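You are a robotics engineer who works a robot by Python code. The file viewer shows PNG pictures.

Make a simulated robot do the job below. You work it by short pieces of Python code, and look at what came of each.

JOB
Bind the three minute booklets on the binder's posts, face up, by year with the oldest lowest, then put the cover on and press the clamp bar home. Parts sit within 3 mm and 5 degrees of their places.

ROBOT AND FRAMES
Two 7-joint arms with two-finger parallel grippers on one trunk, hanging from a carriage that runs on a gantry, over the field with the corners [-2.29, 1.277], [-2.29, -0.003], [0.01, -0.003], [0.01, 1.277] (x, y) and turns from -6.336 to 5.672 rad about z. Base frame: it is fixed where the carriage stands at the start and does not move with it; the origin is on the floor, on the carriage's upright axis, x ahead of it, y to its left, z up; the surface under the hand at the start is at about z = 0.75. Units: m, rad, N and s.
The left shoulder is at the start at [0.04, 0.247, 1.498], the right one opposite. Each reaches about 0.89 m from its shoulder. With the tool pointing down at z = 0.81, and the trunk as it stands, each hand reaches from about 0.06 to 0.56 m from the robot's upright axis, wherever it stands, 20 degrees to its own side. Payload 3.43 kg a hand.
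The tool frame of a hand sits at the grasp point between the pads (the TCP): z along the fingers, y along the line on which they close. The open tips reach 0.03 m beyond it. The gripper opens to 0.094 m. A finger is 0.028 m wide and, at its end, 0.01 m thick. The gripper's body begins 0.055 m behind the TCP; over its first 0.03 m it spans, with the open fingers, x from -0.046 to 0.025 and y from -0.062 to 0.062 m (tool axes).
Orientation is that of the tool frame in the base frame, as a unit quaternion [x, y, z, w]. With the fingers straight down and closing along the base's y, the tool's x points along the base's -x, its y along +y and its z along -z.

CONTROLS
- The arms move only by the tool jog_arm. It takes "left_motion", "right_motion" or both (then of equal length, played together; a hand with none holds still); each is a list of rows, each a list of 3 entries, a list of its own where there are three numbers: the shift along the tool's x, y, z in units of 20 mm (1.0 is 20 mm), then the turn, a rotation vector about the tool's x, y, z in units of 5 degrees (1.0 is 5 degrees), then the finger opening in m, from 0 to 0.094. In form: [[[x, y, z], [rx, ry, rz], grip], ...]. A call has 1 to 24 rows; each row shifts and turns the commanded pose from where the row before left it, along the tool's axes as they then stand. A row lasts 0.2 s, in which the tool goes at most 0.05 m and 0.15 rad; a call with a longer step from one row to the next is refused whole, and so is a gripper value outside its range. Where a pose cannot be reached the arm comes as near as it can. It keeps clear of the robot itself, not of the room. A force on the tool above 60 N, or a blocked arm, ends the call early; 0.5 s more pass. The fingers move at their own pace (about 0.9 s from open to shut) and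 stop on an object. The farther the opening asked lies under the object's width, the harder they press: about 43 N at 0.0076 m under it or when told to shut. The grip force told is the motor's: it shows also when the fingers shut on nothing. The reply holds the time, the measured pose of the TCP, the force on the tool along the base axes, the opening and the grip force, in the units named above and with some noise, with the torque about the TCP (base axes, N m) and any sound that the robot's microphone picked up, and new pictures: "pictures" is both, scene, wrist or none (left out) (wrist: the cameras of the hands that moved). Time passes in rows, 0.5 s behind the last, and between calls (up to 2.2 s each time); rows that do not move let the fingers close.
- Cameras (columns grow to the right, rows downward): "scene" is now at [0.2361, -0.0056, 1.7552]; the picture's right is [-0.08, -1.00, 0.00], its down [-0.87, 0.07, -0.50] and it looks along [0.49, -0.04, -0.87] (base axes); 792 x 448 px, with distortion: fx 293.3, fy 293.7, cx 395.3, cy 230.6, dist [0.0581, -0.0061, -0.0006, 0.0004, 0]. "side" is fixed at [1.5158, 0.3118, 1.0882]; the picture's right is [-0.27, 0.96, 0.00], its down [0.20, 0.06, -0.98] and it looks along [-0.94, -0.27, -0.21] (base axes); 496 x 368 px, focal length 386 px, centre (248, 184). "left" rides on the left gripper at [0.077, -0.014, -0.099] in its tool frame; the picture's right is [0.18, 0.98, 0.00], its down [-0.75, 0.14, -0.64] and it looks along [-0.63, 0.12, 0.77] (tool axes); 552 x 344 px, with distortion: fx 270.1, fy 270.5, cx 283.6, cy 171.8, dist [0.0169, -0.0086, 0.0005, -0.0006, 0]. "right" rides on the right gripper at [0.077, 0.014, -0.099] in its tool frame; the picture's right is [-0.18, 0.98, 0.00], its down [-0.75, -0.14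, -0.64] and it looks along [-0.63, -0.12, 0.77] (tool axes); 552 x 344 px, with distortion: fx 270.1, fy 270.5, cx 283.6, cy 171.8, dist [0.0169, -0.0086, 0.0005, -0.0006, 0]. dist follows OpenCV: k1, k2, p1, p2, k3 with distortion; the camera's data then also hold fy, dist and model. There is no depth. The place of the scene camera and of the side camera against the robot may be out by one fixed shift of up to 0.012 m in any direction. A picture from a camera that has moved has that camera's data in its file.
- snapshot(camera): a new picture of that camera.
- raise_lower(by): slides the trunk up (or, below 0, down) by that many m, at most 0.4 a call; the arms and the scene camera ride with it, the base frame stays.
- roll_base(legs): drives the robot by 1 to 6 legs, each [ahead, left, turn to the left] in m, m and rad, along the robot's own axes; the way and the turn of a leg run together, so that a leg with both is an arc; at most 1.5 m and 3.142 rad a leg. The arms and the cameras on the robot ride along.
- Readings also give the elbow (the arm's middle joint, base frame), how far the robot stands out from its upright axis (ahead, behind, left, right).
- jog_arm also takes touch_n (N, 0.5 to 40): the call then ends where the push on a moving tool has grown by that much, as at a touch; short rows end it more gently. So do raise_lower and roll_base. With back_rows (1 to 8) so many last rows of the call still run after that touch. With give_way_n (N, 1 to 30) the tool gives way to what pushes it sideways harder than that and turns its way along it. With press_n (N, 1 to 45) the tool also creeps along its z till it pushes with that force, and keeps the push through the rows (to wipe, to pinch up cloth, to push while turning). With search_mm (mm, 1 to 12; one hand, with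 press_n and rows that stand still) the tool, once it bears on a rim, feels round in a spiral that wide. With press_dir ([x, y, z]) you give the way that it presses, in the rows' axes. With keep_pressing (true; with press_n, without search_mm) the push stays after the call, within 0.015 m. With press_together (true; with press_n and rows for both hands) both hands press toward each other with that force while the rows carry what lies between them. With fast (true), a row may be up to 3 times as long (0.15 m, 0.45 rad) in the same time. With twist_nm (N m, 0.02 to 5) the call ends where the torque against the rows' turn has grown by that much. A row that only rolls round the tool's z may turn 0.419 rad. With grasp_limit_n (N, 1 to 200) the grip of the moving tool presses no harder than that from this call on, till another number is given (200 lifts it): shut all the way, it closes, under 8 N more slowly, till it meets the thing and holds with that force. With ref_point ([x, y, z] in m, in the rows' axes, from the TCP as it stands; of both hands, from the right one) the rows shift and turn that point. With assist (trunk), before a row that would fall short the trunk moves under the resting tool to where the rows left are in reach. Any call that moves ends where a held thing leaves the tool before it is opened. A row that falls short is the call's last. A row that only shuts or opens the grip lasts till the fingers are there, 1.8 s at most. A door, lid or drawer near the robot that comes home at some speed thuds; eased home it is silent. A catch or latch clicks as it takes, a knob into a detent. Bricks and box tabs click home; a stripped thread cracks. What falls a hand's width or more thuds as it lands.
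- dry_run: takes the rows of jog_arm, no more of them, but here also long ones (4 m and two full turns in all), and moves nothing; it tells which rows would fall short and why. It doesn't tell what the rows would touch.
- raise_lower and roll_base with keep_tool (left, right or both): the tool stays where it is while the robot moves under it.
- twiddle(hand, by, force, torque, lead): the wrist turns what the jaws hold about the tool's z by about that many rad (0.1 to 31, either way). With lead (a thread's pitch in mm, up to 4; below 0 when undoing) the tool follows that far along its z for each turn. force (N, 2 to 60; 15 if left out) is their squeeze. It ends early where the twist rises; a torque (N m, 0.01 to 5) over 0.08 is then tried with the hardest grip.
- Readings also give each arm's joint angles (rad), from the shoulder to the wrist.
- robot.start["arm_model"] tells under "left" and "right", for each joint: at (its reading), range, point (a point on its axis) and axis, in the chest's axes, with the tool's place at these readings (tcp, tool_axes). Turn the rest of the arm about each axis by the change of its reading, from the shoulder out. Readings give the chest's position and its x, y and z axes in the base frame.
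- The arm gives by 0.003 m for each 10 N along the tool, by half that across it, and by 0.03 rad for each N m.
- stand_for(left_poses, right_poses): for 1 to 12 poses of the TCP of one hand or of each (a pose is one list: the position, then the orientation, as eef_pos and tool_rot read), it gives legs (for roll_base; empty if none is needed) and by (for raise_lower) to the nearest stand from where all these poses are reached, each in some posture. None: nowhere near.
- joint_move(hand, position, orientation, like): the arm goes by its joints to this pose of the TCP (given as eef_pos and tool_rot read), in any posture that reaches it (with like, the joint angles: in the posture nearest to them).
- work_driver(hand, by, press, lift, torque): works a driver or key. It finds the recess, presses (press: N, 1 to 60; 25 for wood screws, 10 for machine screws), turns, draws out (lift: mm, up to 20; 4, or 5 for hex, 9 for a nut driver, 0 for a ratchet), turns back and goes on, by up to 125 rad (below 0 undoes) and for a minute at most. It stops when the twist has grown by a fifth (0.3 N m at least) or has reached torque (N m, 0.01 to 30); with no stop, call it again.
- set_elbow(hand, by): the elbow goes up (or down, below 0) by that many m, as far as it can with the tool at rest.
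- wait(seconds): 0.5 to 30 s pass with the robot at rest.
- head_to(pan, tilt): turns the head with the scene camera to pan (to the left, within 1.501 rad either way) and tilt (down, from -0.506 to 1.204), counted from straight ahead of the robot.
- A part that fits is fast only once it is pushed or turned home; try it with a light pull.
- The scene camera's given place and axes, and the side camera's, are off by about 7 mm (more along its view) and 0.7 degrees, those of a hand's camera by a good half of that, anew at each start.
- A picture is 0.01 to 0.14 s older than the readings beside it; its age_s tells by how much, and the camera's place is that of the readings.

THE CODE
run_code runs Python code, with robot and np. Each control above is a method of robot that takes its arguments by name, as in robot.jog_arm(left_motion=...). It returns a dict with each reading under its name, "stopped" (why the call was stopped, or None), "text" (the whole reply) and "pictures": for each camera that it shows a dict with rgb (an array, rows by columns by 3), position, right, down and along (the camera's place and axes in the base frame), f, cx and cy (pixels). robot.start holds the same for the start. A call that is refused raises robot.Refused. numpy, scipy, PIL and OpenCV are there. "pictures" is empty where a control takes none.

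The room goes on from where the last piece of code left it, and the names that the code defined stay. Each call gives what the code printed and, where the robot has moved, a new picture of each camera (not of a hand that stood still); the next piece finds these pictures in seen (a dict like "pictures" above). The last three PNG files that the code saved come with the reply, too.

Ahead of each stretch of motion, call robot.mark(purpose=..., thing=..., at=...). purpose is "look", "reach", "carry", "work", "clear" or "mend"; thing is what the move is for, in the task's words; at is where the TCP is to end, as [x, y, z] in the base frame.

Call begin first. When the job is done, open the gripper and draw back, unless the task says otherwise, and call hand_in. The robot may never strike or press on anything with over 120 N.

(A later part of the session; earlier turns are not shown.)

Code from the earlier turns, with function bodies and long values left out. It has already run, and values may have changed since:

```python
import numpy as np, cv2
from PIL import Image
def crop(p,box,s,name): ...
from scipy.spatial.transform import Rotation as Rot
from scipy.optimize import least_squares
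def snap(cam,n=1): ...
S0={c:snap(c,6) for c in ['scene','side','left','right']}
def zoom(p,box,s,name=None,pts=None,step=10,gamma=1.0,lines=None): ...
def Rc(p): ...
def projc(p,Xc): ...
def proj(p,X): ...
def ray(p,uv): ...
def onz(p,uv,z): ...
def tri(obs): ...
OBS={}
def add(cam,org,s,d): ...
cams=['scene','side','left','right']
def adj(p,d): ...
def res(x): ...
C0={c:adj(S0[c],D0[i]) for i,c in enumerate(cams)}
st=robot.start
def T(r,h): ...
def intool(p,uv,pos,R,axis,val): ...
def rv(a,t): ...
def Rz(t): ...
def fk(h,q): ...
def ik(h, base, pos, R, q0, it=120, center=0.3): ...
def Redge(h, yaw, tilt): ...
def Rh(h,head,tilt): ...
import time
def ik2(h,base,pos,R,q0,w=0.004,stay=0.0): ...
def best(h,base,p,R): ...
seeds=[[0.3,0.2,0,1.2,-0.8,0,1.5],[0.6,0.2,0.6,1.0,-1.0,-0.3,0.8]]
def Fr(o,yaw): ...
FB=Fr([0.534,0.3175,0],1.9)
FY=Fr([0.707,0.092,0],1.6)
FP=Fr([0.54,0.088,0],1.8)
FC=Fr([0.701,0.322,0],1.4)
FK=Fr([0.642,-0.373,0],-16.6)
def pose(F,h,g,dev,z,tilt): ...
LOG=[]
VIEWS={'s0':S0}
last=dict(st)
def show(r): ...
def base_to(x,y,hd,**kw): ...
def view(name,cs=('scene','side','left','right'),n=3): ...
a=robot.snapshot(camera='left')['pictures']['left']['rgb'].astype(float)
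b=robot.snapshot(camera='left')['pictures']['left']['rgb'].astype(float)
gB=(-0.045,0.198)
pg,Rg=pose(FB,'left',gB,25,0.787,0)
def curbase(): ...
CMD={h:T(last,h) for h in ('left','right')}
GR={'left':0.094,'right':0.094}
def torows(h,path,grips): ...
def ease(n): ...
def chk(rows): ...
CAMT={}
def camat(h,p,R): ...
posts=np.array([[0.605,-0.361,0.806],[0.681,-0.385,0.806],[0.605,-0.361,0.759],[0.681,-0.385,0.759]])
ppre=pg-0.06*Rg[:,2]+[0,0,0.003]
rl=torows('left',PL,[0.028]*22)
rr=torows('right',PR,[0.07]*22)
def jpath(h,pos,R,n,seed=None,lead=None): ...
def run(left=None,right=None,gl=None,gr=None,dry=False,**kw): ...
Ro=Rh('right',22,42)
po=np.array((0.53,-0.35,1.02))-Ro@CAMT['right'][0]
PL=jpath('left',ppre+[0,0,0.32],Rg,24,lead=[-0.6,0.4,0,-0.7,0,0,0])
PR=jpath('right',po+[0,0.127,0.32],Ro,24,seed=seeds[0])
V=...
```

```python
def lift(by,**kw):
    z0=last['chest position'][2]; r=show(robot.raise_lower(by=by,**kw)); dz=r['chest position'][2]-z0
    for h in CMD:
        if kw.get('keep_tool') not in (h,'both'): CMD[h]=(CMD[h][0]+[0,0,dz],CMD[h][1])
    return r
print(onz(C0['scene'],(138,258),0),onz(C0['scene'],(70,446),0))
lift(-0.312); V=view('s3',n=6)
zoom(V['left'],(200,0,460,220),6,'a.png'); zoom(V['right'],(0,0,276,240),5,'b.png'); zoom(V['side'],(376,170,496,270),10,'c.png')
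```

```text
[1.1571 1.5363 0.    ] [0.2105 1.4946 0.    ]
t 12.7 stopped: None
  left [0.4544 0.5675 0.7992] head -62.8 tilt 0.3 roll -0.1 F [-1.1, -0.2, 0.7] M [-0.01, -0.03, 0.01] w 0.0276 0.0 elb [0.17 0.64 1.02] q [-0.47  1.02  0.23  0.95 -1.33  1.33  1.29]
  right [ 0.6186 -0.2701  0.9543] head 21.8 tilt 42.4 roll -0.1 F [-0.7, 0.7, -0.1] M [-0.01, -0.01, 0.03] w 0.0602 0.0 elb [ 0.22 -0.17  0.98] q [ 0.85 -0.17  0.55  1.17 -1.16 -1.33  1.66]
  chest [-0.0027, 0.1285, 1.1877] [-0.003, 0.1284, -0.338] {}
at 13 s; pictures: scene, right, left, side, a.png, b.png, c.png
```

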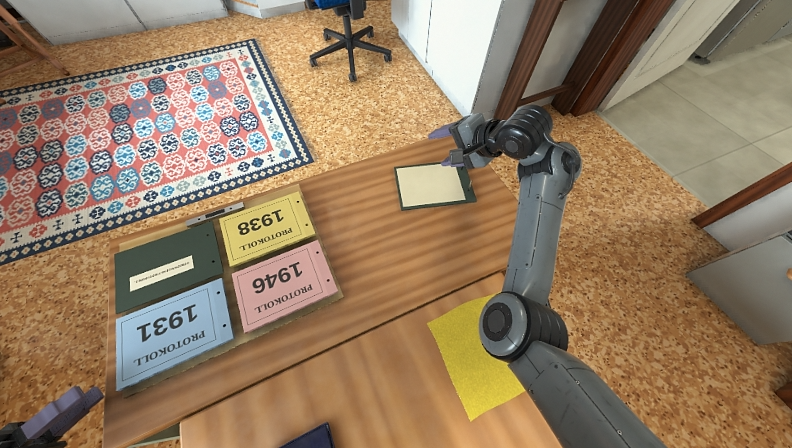

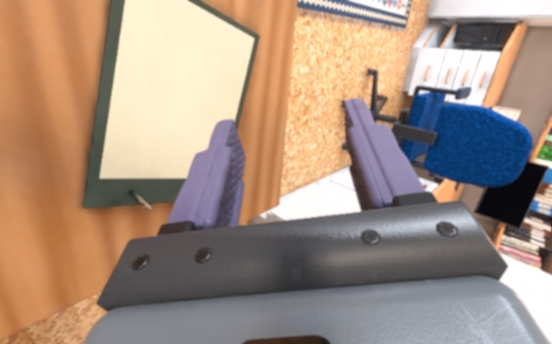

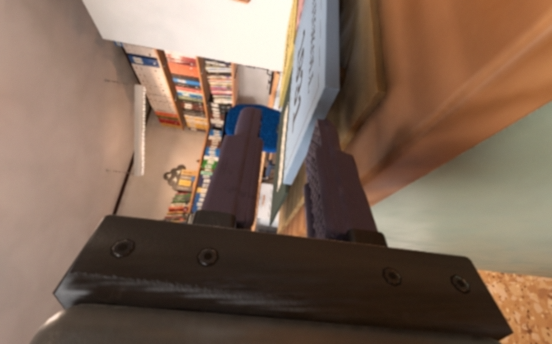

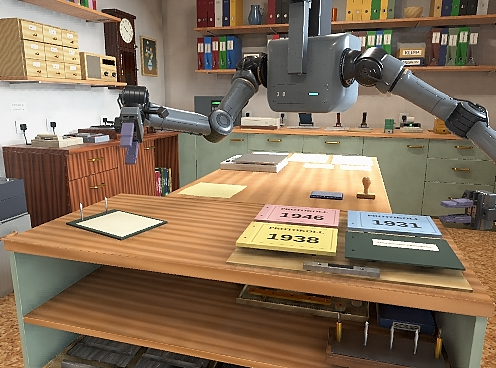

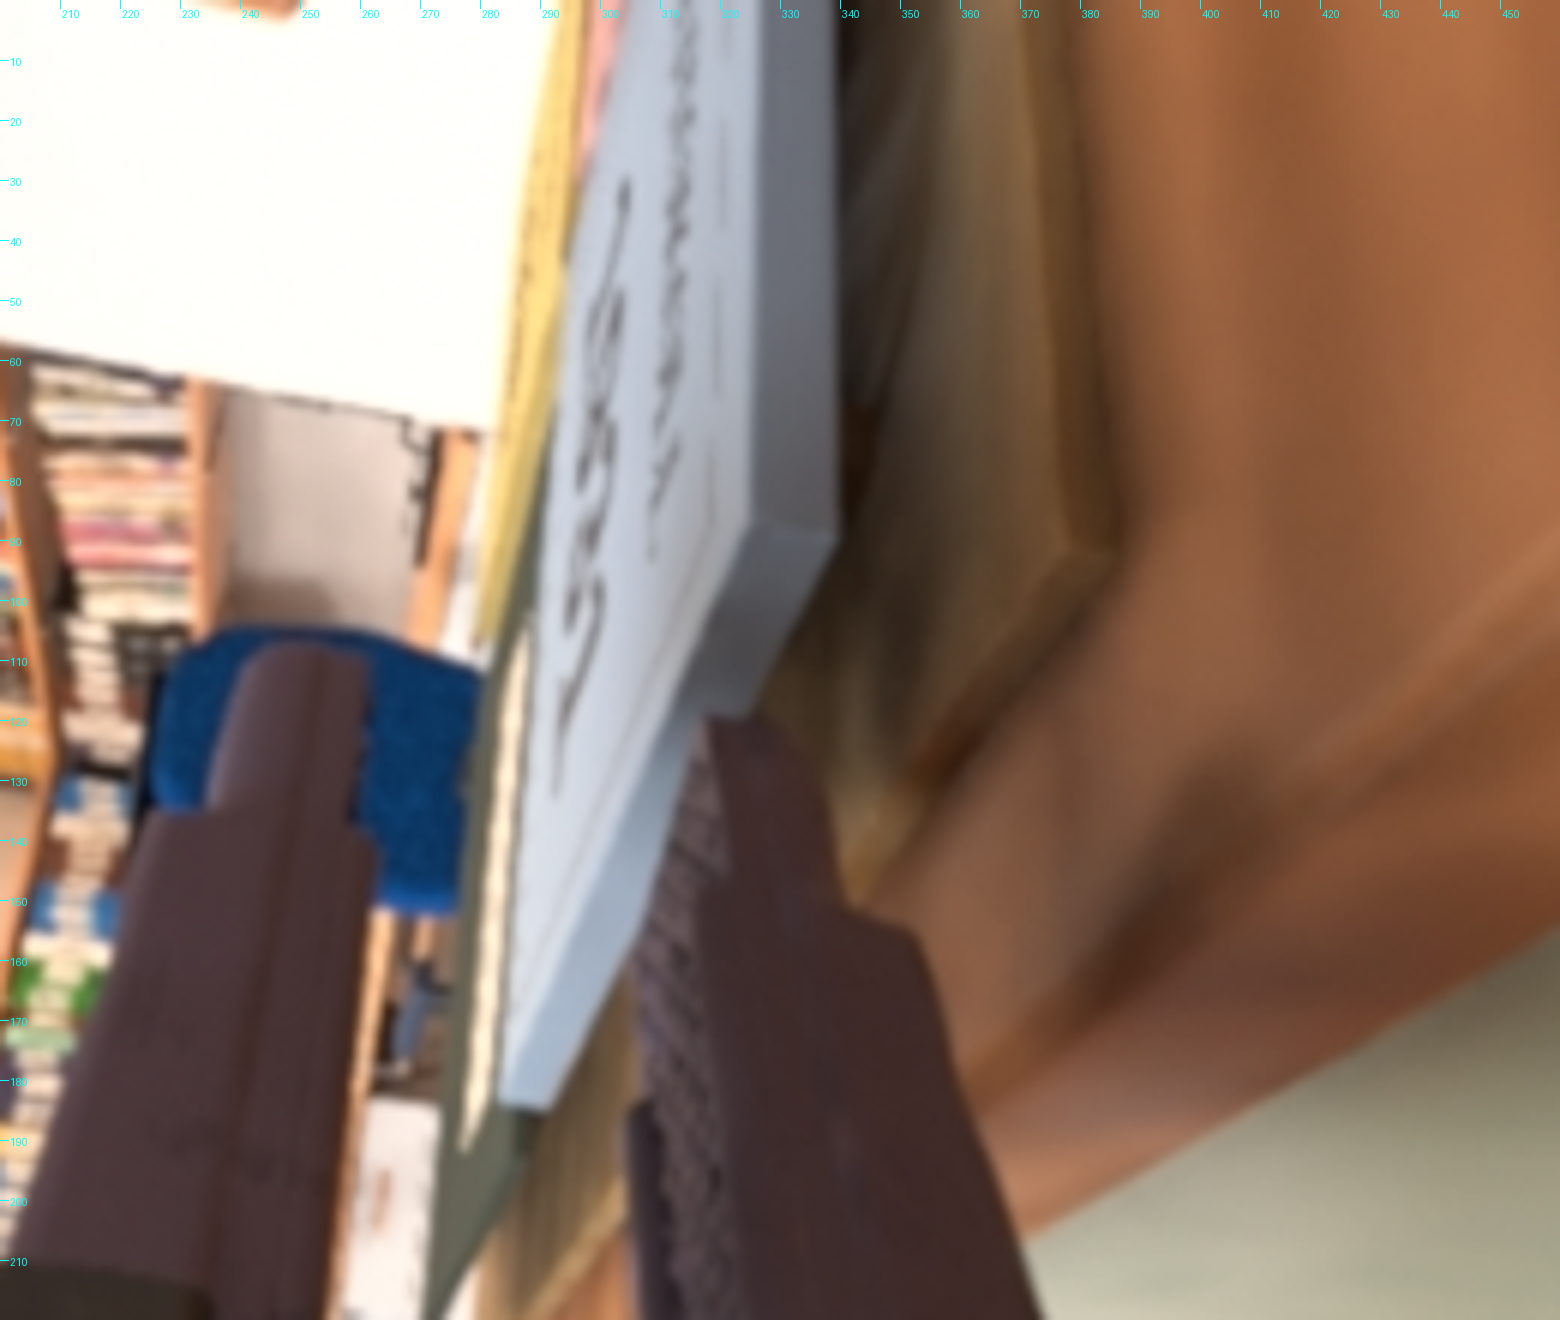

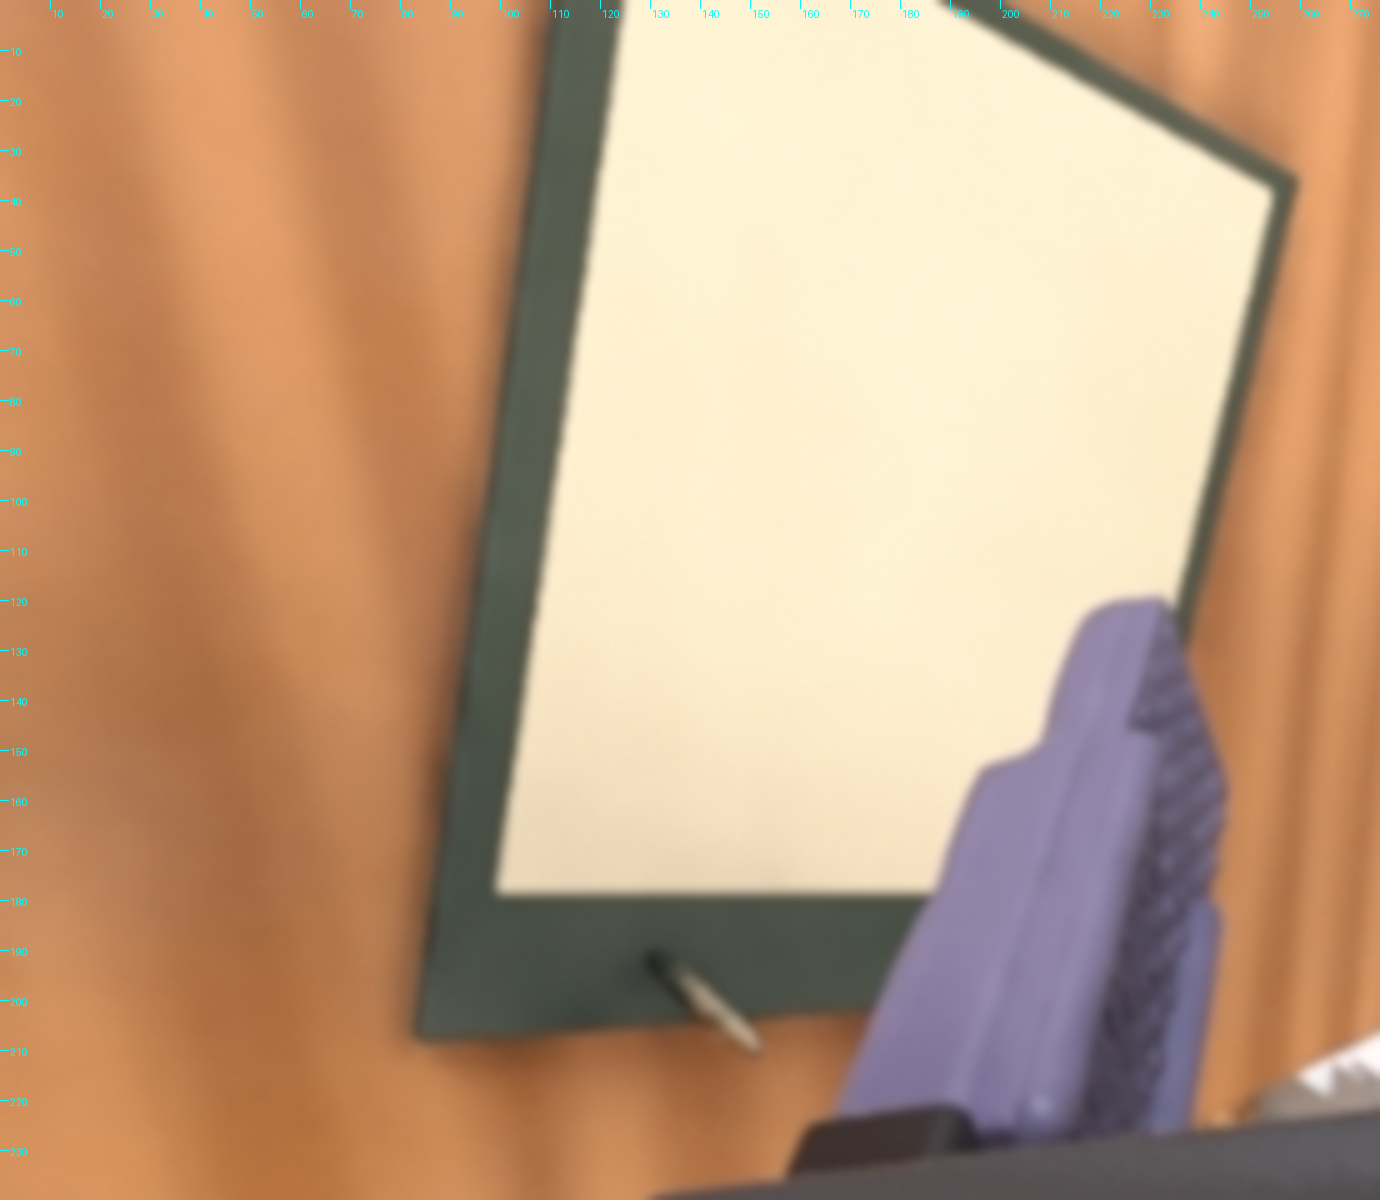

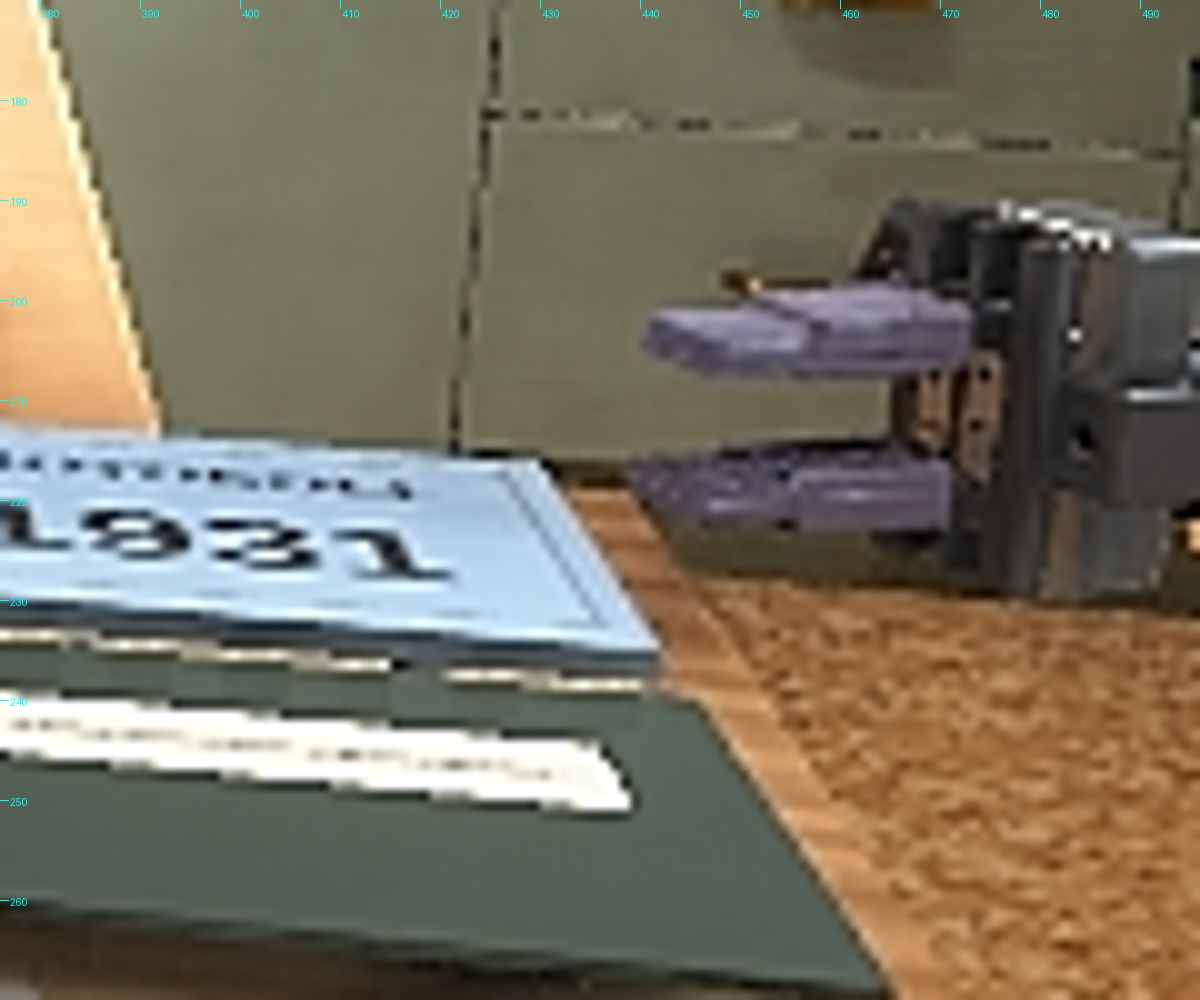

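```python
def mont(ims,name,cols=None):
    cols=cols or len(ims); w=max(i.width for i in ims);h=max(i.height for i in ims)
    M=Image.new('RGB',(w*cols,h*((len(ims)+cols-1)//cols)))
    for k,i in enumerate(ims): M.paste(i,((k%cols)*w,(k//cols)*h))
    M.save(name)
def around(p,uv,r,s,**kw):
    u,v=int(round(uv[0])),int(round(uv[1])); return zoom(p,(u-r,v-r,u+r,v+r),s,**kw)
SCR={'left':[(122.7,248),(207.7,257),(392,276.3),(460,283.3)],'right':[(140.5,261.5),(203.5,254.7),(370.5,237),(447.3,229)]}
mont([around(S0[h],uv,16,12,pts=[uv],gamma=0.5) for h in SCR for uv in SCR[h]],'a.png',4)
mont([around(VIEWS['s1']['right'],(282,160),30,12),around(VIEWS['s2']['right'],(90,130),36,10)],'b.png')
```

```text
at 13 s; pictures: a.png, b.png
```

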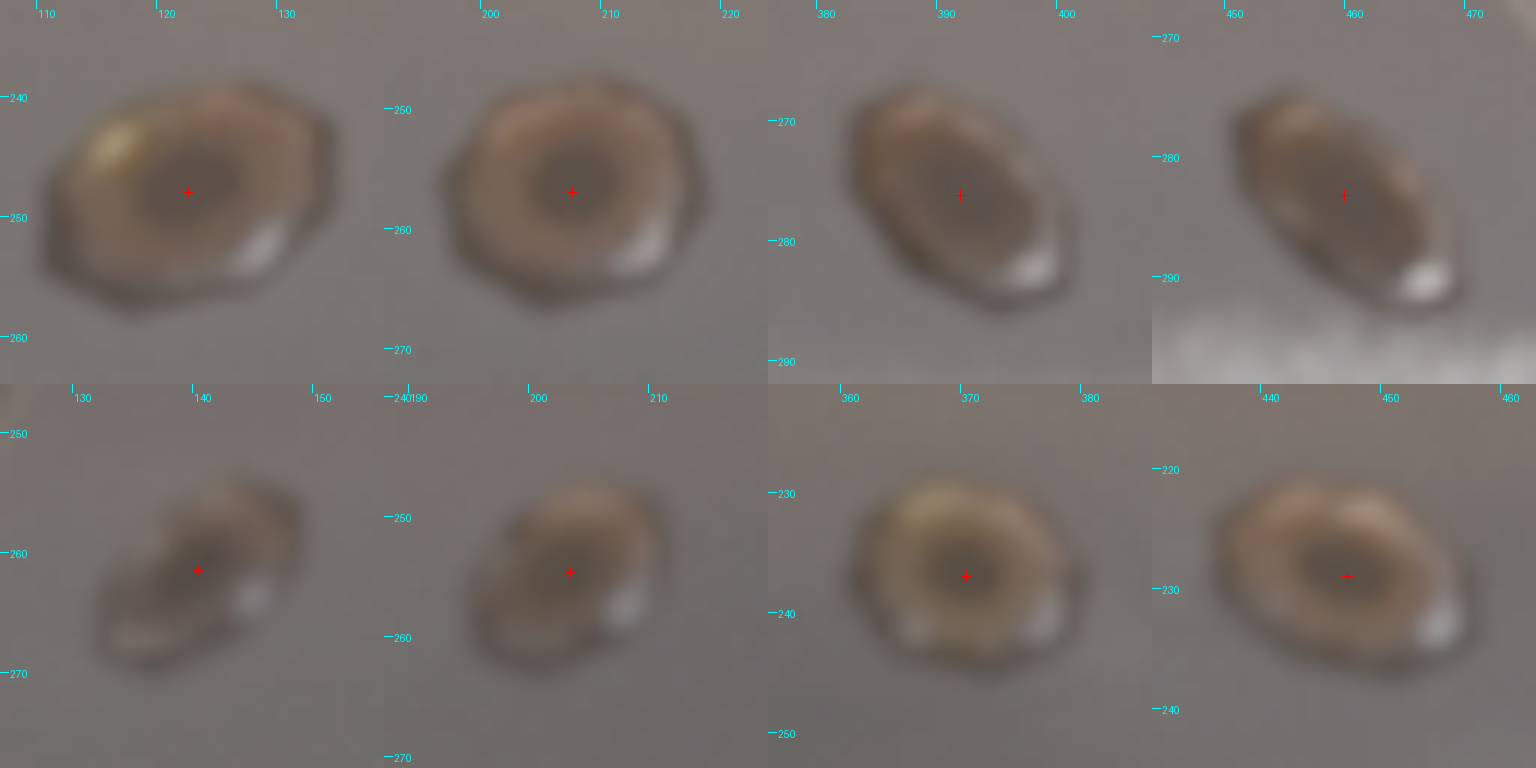

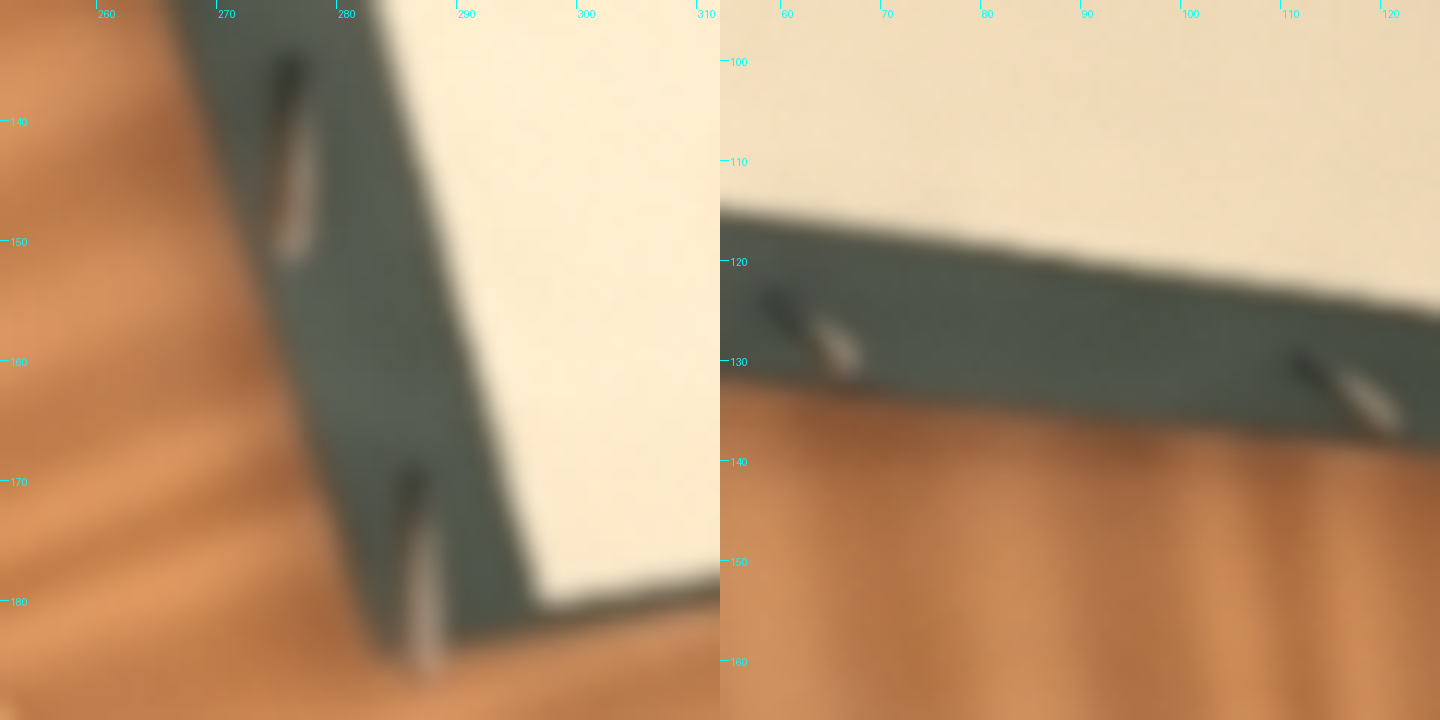

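```python
from scipy.ndimage import map_coordinates, gaussian_filter1d, gaussian_filter
SCR={'left':[(122.7,247.5),(207.8,256.5),(392,276.0),(459.9,283.2)],'right':[(140.4,261.1),(203.3,254.4),(370.4,236.7),(446.6,228.5)]}
def R_(v): return Rot.from_rotvec(v).as_matrix()
def upd_camt():
    for h in ('left','right'):
        ts=[];Rs=[]
        for k,v in VIEWS.items():
            if h not in v: continue
            p,R=T(v['rd'],h); ts.append(R.T@(v[h]['position']-p)); Rs.append(R.T@Rc(v[h]))
        CAMT[h]=(np.array([0.0773,-0.014 if h=='left' else 0.014,-0.0993]),Rot.from_matrix(Rs).mean().as_matrix())
S0['rd']=dict(st); upd_camt()
PAR={}; PRI={}
def par(n,v,s): PAR[n]=np.array(v,float); PRI[n]=(np.array(v,float),np.ones(len(v))*np.array(s))
for c in cams: par('m'+c,np.zeros(6),[0.007]*3+[0.009]*3 if c in('scene','side') else [0.003]*3+[0.006]*3)
for n_,F in (('B',FB),('Y',FY),('P',FP),('C',FC),('K',FK)): par(n_,[F[0][0],F[0][1],np.arctan2(F[1][1,0],F[1][0,0])],0.05)
par('bk',[0.074,0.012,0.198,0.008],[0.001,0.001,0.001,0.002]); par('cv',[0.0775,0.015,0.2,0.003],[0.003,0.003,0.003,0.0005]); par('kb',[0.0775,0.015,0.2,0.005],0.003)
par('zb',[0.775],0.01); par('zk',[0.759],0.01); par('pp',[0.070,0.015,0.194],0.005); par('hp',[0.047],0.005); par('hs',[0.04],0.0002)
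par('D',[0.636,0.297,0.028,0.758,0.186,0.2255,0.004],0.01); par('scr',[0.026,0.035,0.019,-0.068],[0.001,0.005,0.005,0.005]); par('bar',[0.808,0.301,0.028+np.pi/2,0.769],0.02)
def dims(P,o): return P['cv'] if o[0]=='C' else P['kb'] if o[0]=='K' else P['bk']
def frame(P,o):
    v=P[o]
    if len(v)==6: return v[:3],Rz(v[5])@R_([v[3],v[4],0])
    if o in('D','bar'): z=v[3]
    elif o[0]=='K': z=P['zk'][0]
    else: z=P['zb'][0]+dims(P,o)[3]
    return np.array([v[0],v[1],z]),Rz(v[2])
def local(P,o,f):
    sx=-1 if 'N' in f else 1
    if f[0]=='h': return np.array([sx*P['hs'][0],0,0])
    if f[0]=='t': return np.array([sx*P['hs'][0],0,P['hp'][0]])
    if f[0]=='p': d=P['pp']; return np.array([sx*d[0],d[1] if 'R' in f else d[2],0])
    if o=='D': d=P['D']; return np.array([sx*d[4],-d[5] if 'R' in f else d[5],-d[6] if 'b' in f else 0])
    d=dims(P,o); return np.array([sx*d[0],-d[1] if 'R' in f else d[2],-d[3] if 'b' in f else 0])
def pt(P,o,f): t,R=frame(P,o); return t+R@local(P,o,f)
def vpar(vn,c):
    k='v:%s:%s'%(vn,c)
    if c!='side' and k not in PAR: par(k,np.zeros(6),[0.0015]*3+[0.002]*3 if c=='scene' else [0.0005]*3+[0.0015]*3)
    return k
_t0={}
def tool(P,vn,h):
    v=VIEWS[vn]
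    if (vn,h) not in _t0:
        p1,R1=T(v['rd'],h); R2=Rc(v[h])@CAMT[h][1].T; R=R_(0.5*Rot.from_matrix(R2@R1.T).as_rotvec())@R1
        _t0[vn,h]=(0.5*(p1+v[h]['position']-R@CAMT[h][0]),R)
    p,R=_t0[vn,h]; k=vpar(vn,h); d=P.get(k,PAR[k]); return p+d[:3],R_(d[3:])@R
def campose(P,vn,c):
    v=VIEWS[vn][c]; m=P['m'+c]
    if c in('left','right'):
        p,R=tool(P,vn,c); p=p+R@CAMT[c][0]; R=R@CAMT[c][1]
    else:
        p,R=v['position'],Rc(v)
        if c=='scene': k=vpar(vn,c); d=P.get(k,PAR[k]); p=p+d[:3]; R=R_(d[3:])@R
    return p+R@m[:3],R@R_(m[3:])
def cam(vn,c):
    q=dict(VIEWS[vn][c]); p,R=campose(PAR,vn,c); q['position']=p; q['right'],q['down'],q['along']=R.T; return q
PO={};EO={}   # (view,cam)->{(obj,feat):(uv,sig)} ; (view,cam)->{(obj,f1,f2):(normalised pts,sig)}
def addp(vn,c,o,f,uv,sig=0.4): vpar(vn,c); PO.setdefault((vn,c),{})[o,f]=(np.array(uv,float),sig)
for k,ob in OBS.items():
    o,f=(k[0],k[1:]) if k[0] in 'BYPCD' else ('K',k) if k[0]=='p' and len(k)==3 else ('K',('t' if k[-1]=='t' else 'h')+k[4]) if k[:4]=='post' else ('bar','hF' if k=='barL' else 'hN') if k[:3]=='bar' else (None,None)
    if o:
        for c,uv in ob.items(): addp('s0',c,o,f,uv,0.7 if k[:4]=='post' else 0.3 if f[0]=='h' else 0.5)
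def addz(vn,c,org,s,d,sig=0.5):
    for k,(u,v) in d.items(): o,f=k.split('.'); addp(vn,c,o,f,(org[0]+u/s,org[1]+v/s),sig)
addz('s0','side',(215,195),10,{'Y.FLb':(1208,612),'Y.FRb':(208,512)})
addz('s3','left',(200,0),6,{'B.NL':(750,523),'B.NLb':(839,538),'B.FL':(499,1103),'B.FLb':(550,1109),'D.NL':(1066,541),'D.NLb':(1122,550)})
addz('s3','right',(0,0),5,{'K.pNR':(496,893),'K.pFL':(1276,194),'K.tN':(761,1052),'K.hN':(656,963)})
addz('s1','right',(252,130),12,{'K.pFR':(541,609),'K.tN':(290,268),'K.hN':(291,68),'K.hF':(413,482),'K.tF':(428,685)},0.6)
addz('s2','right',(54-72,94),10,{'K.tN':(858,371),'K.hN':(775,303),'K.hF':(1303,366),'K.tF':(1400,428)},0.6)
EXTRA=[]
def resid(P,sel=None,detail=False):
    r=[];det={}; fr={}
    def W(o,f):
        if o not in fr: fr[o]=frame(P,o)
        return fr[o][0]+fr[o][1]@local(P,o,f)
    for key in sorted(set(PO)|set(EO)):
        if sel and key[0] not in sel: continue
        p,R=campose(P,*key); v=VIEWS[key[0]][key[1]]
        d=PO.get(key,{})
        if d:
            X=np.array([W(*k) for k in d]); e=projc(v,(X-p)@R)-np.array([a[0] for a in d.values()])
            r.append((e/np.array([a[1] for a in d.values()])[:,None]).ravel())
            if detail: det[key]={k:np.round(x,1).tolist() for k,x in zip(d,e)}
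        for (o,f1,f2),(n,sig) in EO.get(key,{}).items():
            l=np.cross((W(o,f1)-p)@R,(W(o,f2)-p)@R); e=(n@l[:2]+l[2])/np.hypot(l[0],l[1])*v['f']; r.append(e/sig)
            if detail: det.setdefault(key,{})[o,f1,f2]=np.round(e,1).tolist()
    if not sel:
        s=P['scr']
        for h in SCR:
            m=P['m'+h]; p,R=CAMT[h]; X=np.array([[s[0],y,s[3]] for y in(-s[1],-s[2],s[2],s[1])])
            e=projc(S0[h],(X-p-R@m[:3])@(R@R_(m[3:])))-np.array(SCR[h]); r.append(e.ravel()/0.25); det[h]=np.round(e,1).tolist()
    for vs,fn in EXTRA:
        if not sel or set(vs)&set(sel): r.append(fn(P))
    return det if detail else np.concatenate(r)
def solve(names=None,sel=None,nfev=12):
    names=names or list(PAR); ix=np.cumsum([0]+[len(PAR[n]) for n in names])
    m=np.concatenate([PRI[n][0] for n in names]); s=np.concatenate([PRI[n][1] for n in names])
    def un(x): P=dict(PAR); P.update({n:x[ix[i]:ix[i+1]] for i,n in enumerate(names)}); return P
    so=least_squares(lambda x:np.r_[resid(un(x),sel),(x-m)/s],np.concatenate([PAR[n] for n in names]),loss='soft_l1',f_scale=1.5,x_scale=1e-3,max_nfev=nfev)
    PAR.update(un(so.x)); sd=np.sqrt(np.diag(np.linalg.pinv(so.jac.T@so.jac))); print('rms',np.sqrt(np.mean(so.fun**2)),len(so.fun))
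    return {n:sd[ix[i]:ix[i+1]] for i,n in enumerate(names)}
t0=time.time(); SD=solve(); print(time.time()-t0)
for n_ in PAR:
    if n_[:2]!='v:': print(n_,PAR[n_],SD[n_])
```

```text
rms 2.258273806323202 357
1.3681223392486572
mscene [ 0.0012  0.0012  0.0002 -0.0013  0.0014 -0.0004] [0.0043 0.0048 0.0032 0.0048 0.0043 0.0031]
mside [ 0.0024  0.0046 -0.0014 -0.0044  0.0022  0.    ] [0.003  0.0033 0.0026 0.0031 0.0026 0.0022]
mleft [-0.0001 -0.0018  0.0011  0.0004 -0.0012 -0.0003] [0.0004 0.0012 0.0017 0.0028 0.0029 0.0022]
mright [-0.0043  0.0015 -0.0043  0.0003  0.0005  0.0002] [0.0003 0.0011 0.0018 0.0027 0.0021 0.0023]
B [0.5341 0.3181 0.033 ] [0.0017 0.0012 0.0028]
Y [0.7075 0.091  0.028 ] [0.0017 0.0011 0.0045]
P [0.5403 0.0877 0.0314] [0.0015 0.0011 0.0034]
C [0.7008 0.322  0.0244] [0.0018 0.0012 0.0044]
K [ 0.6419 -0.3746 -0.2897] [0.0014 0.0013 0.0041]
bk [0.0735 0.0124 0.1979 0.0081] [0.0003 0.0004 0.0005 0.0008]
cv [0.0775 0.0151 0.1999 0.0038] [0.0008 0.0007 0.0009 0.0007]
kb [0.0775 0.015  0.2    0.005 ] [0.003 0.003 0.003 0.003]
zb [0.7755] [0.0017]
zk [0.7598] [0.0019]
pp [0.07   0.0145 0.194 ] [0.0004 0.0006 0.001 ]
hp [0.0473] [0.001]
hs [0.0399] [0.0002]
D [0.6362 0.2978 0.0278 0.7572 0.1857 0.2264 0.0046] [0.0018 0.0012 0.0024 0.0016 0.0007 0.0006 0.0008]
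scr [ 0.026   0.037   0.0202 -0.0659] [0.001  0.0012 0.0006 0.0014]
bar [0.808  0.3007 1.5988 0.7696] [0.0022 0.0014 0.0159 0.0018]
at 13 s; pictures: none, as the robot has not moved
```

```python
def norm_pts(v,uv):
    K=np.array([[v['f'],0,v['cx']],[0,v.get('fy',v['f']),v['cy']],[0,0,1]])
    return cv2.undistortPointsIter(np.array(uv,float).reshape(-1,1,2),K,np.array(v.get('dist',np.zeros(5)),float),None,None,(3,50,1e-9)).reshape(-1,2)
def edge(vn,c,o,f1,f2,rng=(0.08,0.92),r=3,n=10,sig=0.5,ok=None,minc=8):
    q=cam(vn,c); A,B=pt(PAR,o,f1),pt(PAR,o,f2); im=q['rgbf']; H,Wd=im.shape[:2]; out=[]
    t,R=frame(PAR,o); cen=t+R@[0,0.1,0]
    for s in np.linspace(*rng,n):
        X=A+s*(B-A)
        if (X-q['position'])@q['along']<0.03: continue
        u=proj(q,X); d=proj(q,X+1e-3*(B-A))-u; d/=np.linalg.norm(d); nn=np.array([-d[1],d[0]])
        if (proj(q,X+0.01*(cen-X))-u)@nn>0: nn=-nn
        if not(r+3<u[0]<Wd-r-3 and r+3<u[1]<H-r-3): continue
        ts=np.arange(-r-3,r+3.01,0.25); G=u[None,None]+ts[:,None,None]*nn+np.arange(-2,2.1,1)[None,:,None]*d
        pr=np.stack([map_coordinates(im[...,k],[G[...,1]-.5,G[...,0]-.5],order=1,mode='nearest').mean(1) for k in range(3)],1)
        g=np.linalg.norm(gaussian_filter1d(pr,2.5,axis=0,order=1),axis=1)*4; i=12+np.argmax(g[12:-12])
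        if i in(12,len(ts)-13) or g[i]<minc: continue
        if ok and not ok(pr[i-10],pr[i+10]): continue
        out.append(u+nn*(ts[i]+0.25*0.5*(g[i-1]-g[i+1])/(g[i-1]-2*g[i]+g[i+1])))
    D=EO.setdefault((vn,c),{}); D.pop((o,f1,f2),None)
    if len(out)>=2: D[o,f1,f2]=(norm_pts(q,out),sig)
    return out
def blob(q,uv,r):
    g=q['rgbf'].mean(2); u=np.array(uv,float)
    H,Wd=g.shape
    if not(2*r+1<u[0]<Wd-2*r-1 and 2*r+1<u[1]<H-2*r-1): return None
    yy,xx=np.mgrid[0:H,0:Wd]+.5
    for it in range(4):
        d=np.hypot(xx-u[0],yy-u[1]); ring=g[(d>r)&(d<r+1.5)]; bg=np.median(ring); m=d<=r; w=bg-g[m]; pk=w.max()
        if pk<=0: return None
        w=np.clip(w-0.25*pk,0,None); u=np.array([(xx[m]*w).sum(),(yy[m]*w).sum()])/w.sum()
    return u if pk>0.15*bg and np.std(ring)<0.3*pk else None
def holes(vn,c,o,sig=0.25):
    q=cam(vn,c)
    for f in('hN','hF'):
        X=pt(PAR,o,f); dd=(X-q['position'])@q['along']
        if dd<0.05: continue
        u=blob(q,proj(q,X),max(2.2,0.0055*q['f']/dd))
        if u is not None: addp(vn,c,o,f,u,sig)
cream=lambda a,b:a[0]>170 and a[1]>160 and b[0]<150 and b[1]>b[2]-3
COL={'B':lambda a:a[2]>a[0]+8 and a[1]>a[0] and a[2]>120,'Y':lambda a:a[1]>a[2]+45 and a[1]>0.8*a[0],'P':lambda a:a[0]>a[1]+20 and a[2]>0.85*a[1] and a[0]>160,'C':lambda a:a[1]>=a[0]-3 and a[1]>a[2] and a[1]<130}
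def paper(vn,c,o='K',**kw):
    for a,b in(('pNR','pNL'),('pNL','pFL'),('pFL','pFR'),('pFR','pNR')): edge(vn,c,o,a,b,ok=cream,**kw)
def outline(vn,c,o,**kw):
    q=cam(vn,c); t,R=frame(PAR,o); cl=R.T@(q['position']-t); d=dims(PAR,o); col=COL[o[0] if o[0]!='K' else 'C']
    for a,b,vis in(('NR','NL',cl[0]<-d[0]),('NL','FL',cl[1]>d[2]),('FL','FR',cl[0]>d[0]),('FR','NR',cl[1]<-d[1])):
        if not vis: edge(vn,c,o,a,b,ok=lambda i,e:col(i) and not col(e),**kw)
def prune(th=1.5,sel=None):
    det=resid(PAR,sel,detail=True)
    for key,D in EO.items():
        if key not in det: continue
        for k in list(D):
            m=np.abs(det[key][k])<th; D[k]=(D[k][0][m],D[k][1])
            if m.sum()<2: del D[k]
def report(th=1.0,sel=None):
    for key,d in resid(PAR,sel,detail=True).items():
        if isinstance(d,dict): print(key,len(d),{k:e for k,e in d.items() if np.abs(e).max()>=th})
        else: print(key,d)
report(1.5)
for vn in('s0','s1','s2','s3'):
    for c in('scene','left','right'):
        if (vn,c)==('s3','left'): continue
        if c!='scene' or vn=='s3': paper(vn,c,r=2 if c=='scene' else 3)
        for o in 'BYPC': holes(vn,c,o); outline(vn,c,o,r=2,n=6)
SD=solve(); prune(); SD=solve(); report()
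for n_ in PAR:
    if n_[:2]!='v:': print(n_,PAR[n_],SD[n_])
```

```text
('s0', 'left') 20 {('B', 'NL'): [1.7, -0.3], ('K', 'pNL'): [-2.7, 0.1], ('K', 'pFL'): [-3.3, -0.5]}
('s0', 'right') 12 {('Y', 'NR'): [2.8, 1.6], ('Y', 'hF'): [2.2, 0.1], ('Y', 'hN'): [1.7, -0.4], ('D', 'FR'): [1.8, 0.3]}
('s0', 'scene') 25 {}
('s0', 'side') 37 {('P', 'hF'): [-0.0, 1.5], ('B', 'FL'): [1.6, -0.2], ('D', 'FR'): [0.5, 2.5], ('D', 'FL'): [1.5, 0.2], ('K', 'pNR'): [-0.7, 1.8], ('K', 'pNL'): [-0.4, 1.7], ('K', 'pFL'): [-1.1, 1.7], ('K', 'pFR'): [-0.4, 2.2], ('K', 'tF'): [-0.5, 2.2], ('K', 'tN'): [-0.4, 1.7], ('K', 'hF'): [-0.6, 1.6], ('K', 'hN'): [-0.4, 2.1]}
('s1', 'right') 5 {('K', 'pFR'): [2.1, 0.1], ('K', 'tN'): [1.7, -0.3], ('K', 'hN'): [2.0, 0.2], ('K', 'hF'): [2.1, 0.5]}
('s2', 'right') 4 {('K', 'tN'): [-1.9, -0.6]}
('s3', 'left') 6 {('B', 'NL'): [-1.9, -1.4], ('B', 'NLb'): [-2.6, -1.3], ('B', 'FL'): [-2.1, 0.2], ('B', 'FLb'): [-2.9, 0.2]}
('s3', 'right') 4 {('K', 'pFL'): [0.9, -1.5]}
left [[0.4, 3.6], [1.3, 3.0], [-0.2, 2.4], [0.1, 2.4]]
right [[-2.2, 2.6], [-1.3, 1.9], [0.2, 0.5], [2.3, 0.1]]
rms 0.8771630355717382 852
rms 0.4708769193889633 852
('s0', 'left') 28 {('B', 'FL'): [-1.4, 0.3], ('B', 'NL'): [1.1, 0.2]}
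('s0', 'right') 17 {('Y', 'FR'): [-1.3, 0.5], ('Y', 'NR'): [1.9, 1.8], ('K', 'tN'): [-1.0, -0.8]}
('s0', 'scene') 32 {}
('s0', 'side') 37 {}
('s1', 'left') 16 {('Y', 'FL', 'FR'): [0.1, 0.1, 0.0, -0.2, 0.1, -1.0]}
('s1', 'right') 8 {}
('s1', 'scene') 12 {}
('s2', 'left') 3 {}
('s2', 'right') 8 {}
('s2', 'scene') 16 {}
('s3', 'left') 6 {}
('s3', 'right') 8 {('K', 'tN'): [-0.3, 1.0]}
('s3', 'scene') 20 {}
left [[0.1, 0.2], [-0.1, -0.2], [-0.2, -0.1], [0.2, 0.2]]
right [[0.2, 0.2], [-0.2, -0.0], [-0.1, -0.2], [0.1, 0.0]]
mscene [ 0.0033 -0.0009  0.001  -0.0074  0.0035  0.0011] [0.0018 0.0023 0.0015 0.0023 0.0019 0.0016]
mside [ 0.0019  0.0068 -0.007  -0.0077  0.0001 -0.007 ] [0.0019 0.002  0.0016 0.002  0.0018 0.0011]
mleft [ 0.0002 -0.0025 -0.0001  0.0048 -0.0066  0.0001] [0.0003 0.0007 0.0008 0.0015 0.0011 0.0009]
mright [-0.0047 -0.0003 -0.0066 -0.0048  0.0034 -0.0061] [0.0002 0.0007 0.0009 0.0017 0.0013 0.001 ]
B [0.5334 0.3177 0.0257] [0.0009 0.0004 0.0015]
Y [0.7071 0.0903 0.0274] [0.0009 0.0005 0.0022]
P [0.5393 0.0863 0.0269] [0.0008 0.0004 0.0018]
C [0.7015 0.3221 0.024 ] [0.001  0.0005 0.0026]
K [ 0.6429 -0.3782 -0.285 ] [0.0008 0.0007 0.0016]
bk [0.0741 0.0123 0.1977 0.0086] [0.0002 0.0002 0.0003 0.0003]
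cv [0.0783 0.0156 0.2011 0.0034] [0.0004 0.0006 0.0004 0.0003]
kb [0.0775 0.015  0.2    0.005 ] [0.003 0.003 0.003 0.003]
zb [0.772] [0.0006]
zk [0.7557] [0.0007]
pp [0.0707 0.0145 0.1957] [0.0001 0.0003 0.0004]
hp [0.0478] [0.0007]
hs [0.04] [0.0001]
D [0.636  0.297  0.0261 0.7551 0.1865 0.227  0.0051] [0.001  0.0005 0.0015 0.0006 0.0006 0.0004 0.0004]
scr [ 0.0257  0.0386  0.0212 -0.0644] [0.0009 0.0008 0.0005 0.0008]
bar [0.8091 0.301  1.5985 0.7664] [0.0013 0.0007 0.0134 0.0008]
at 13 s; pictures: none, as the robot has not moved
```

```python
pts=[]
for o,a,b,rg in(('B','NL','NR',(0.02,0.25)),('B','NLb','NRb',(0.02,0.25)),('B','NLb','FLb',(0.02,0.15)),('B','NL','FL',(0.05,0.9)),('D','NL','NR',(0.01,0.1)),('D','NLb','NRb',(0.01,0.1)),('D','NL','FL',(0.01,0.05)),('D','NLb','FLb',(0.01,0.08))):
    pts+=edge('s3','left',o,a,b,rng=rg,r=2.5,n=6,minc=2.5,sig=0.5)
SD=solve(nfev=40)
for n_ in ('B','bk','zb','zk','D','hp','mleft','mright','K'): print(n_,PAR[n_],SD[n_])
print(resid(PAR,['s3'],True)['s3','left'])
q=cam('s3','left'); p,R=tool(PAR,'s3','left'); print(p,R)
zoom(q,(200,0,420,220),7,'a.png',pts=pts,gamma=0.6)
for nm,uv in dict(tipin=(705,717),tipout=(815,760),s1=(848,903),s2=(917,933),base=(1045,1315),upin=(368,655),upout=(245,680),us1=(205,812),us2=(148,815),uside=(383,848)).items():
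    print(nm,intool(q,(200+uv[0]/6,uv[1]/6),p,R,0,0.014))
q=cam('s0','left'); p,R=tool(PAR,'s0','left')
for nm,uv in dict(r1=(320,645),r2=(1410,772),r3=(165,880),r4=(1535,997)).items(): print(nm,intool(q,np.array(uv)/3,p,R,0,0.025))
```

```text
rms 0.49884245414918627 897
B [0.5339 0.3178 0.025 ] [0.0009 0.0004 0.0015]
bk [0.0741 0.0123 0.1978 0.0086] [0.0002 0.0002 0.0003 0.0001]
zb [0.7717] [0.0005]
zk [0.7555] [0.0007]
D [0.6365 0.2971 0.0255 0.7546 0.1864 0.2274 0.0056] [0.001  0.0005 0.0015 0.0006 0.0005 0.0004 0.0002]
hp [0.0478] [0.0007]
mleft [ 0.0003 -0.002   0.0003  0.0056 -0.0068  0.0003] [0.0003 0.0007 0.0008 0.0015 0.0011 0.0008]
mright [-0.0047  0.0003 -0.0061 -0.0039  0.0034 -0.0061] [0.0002 0.0007 0.0009 0.0017 0.0013 0.001 ]
K [ 0.6433 -0.3785 -0.2846] [0.0008 0.0007 0.0016]
{('B', 'NL'): [-0.1, -0.2], ('B', 'NLb'): [-0.0, -0.1], ('B', 'FL'): [-0.1, 0.1], ('B', 'FLb'): [-0.6, 0.2], ('D', 'NL'): [0.4, 0.6], ('D', 'NLb'): [1.1, 0.9], ('B', 'NL', 'NR'): [-0.1, -0.1, 0.1, 0.1, 0.0, 0.0], ('B', 'NLb', 'NRb'): [0.0, 0.1, 0.0, -0.1, -0.1, 0.1], ('B', 'NLb', 'FLb'): [-0.0, -0.0, -0.1, 0.1, 0.1, 0.1], ('B', 'NL', 'FL'): [0.1, 0.1, -0.1, -0.0, -0.1, 1.6], ('D', 'NL', 'NR'): [-0.3, -0.4, 0.0, -0.2, -0.1, 0.0], ('D', 'NLb', 'NRb'): [0.7, -0.1, -0.4, -0.2, 0.1, 0.6], ('D', 'NL', 'FL'): [-0.1, -0.2, -1.3, -0.5, -0.2, 0.1], ('D', 'NLb', 'FLb'): [-0.5, -0.1, 0.1]}
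[0.4537 0.5681 0.7995] [[-0.8899 -0.0003  0.4562]
 [-0.4562  0.0048 -0.8899]
 [-0.0019 -1.     -0.0044]]
tipin [0.014  0.0152 0.0282]
tipout [0.014  0.0245 0.0238]
s1 [0.014  0.0239 0.0025]
s2 [ 0.014   0.0288 -0.0001]
base [ 0.014   0.029  -0.0368]
upin [ 0.014  -0.0143  0.0292]
upout [ 0.014  -0.0238  0.0213]
us1 [ 0.014  -0.0241  0.0012]
us2 [ 0.014  -0.0279 -0.0003]
uside [ 0.014  -0.0113  0.0002]
r1 [ 0.025  -0.0454 -0.0565]
r2 [ 0.025   0.0461 -0.0563]
r3 [ 0.025  -0.0453 -0.0746]
r4 [ 0.025   0.0454 -0.0746]
at 13 s; pictures: a.png
```

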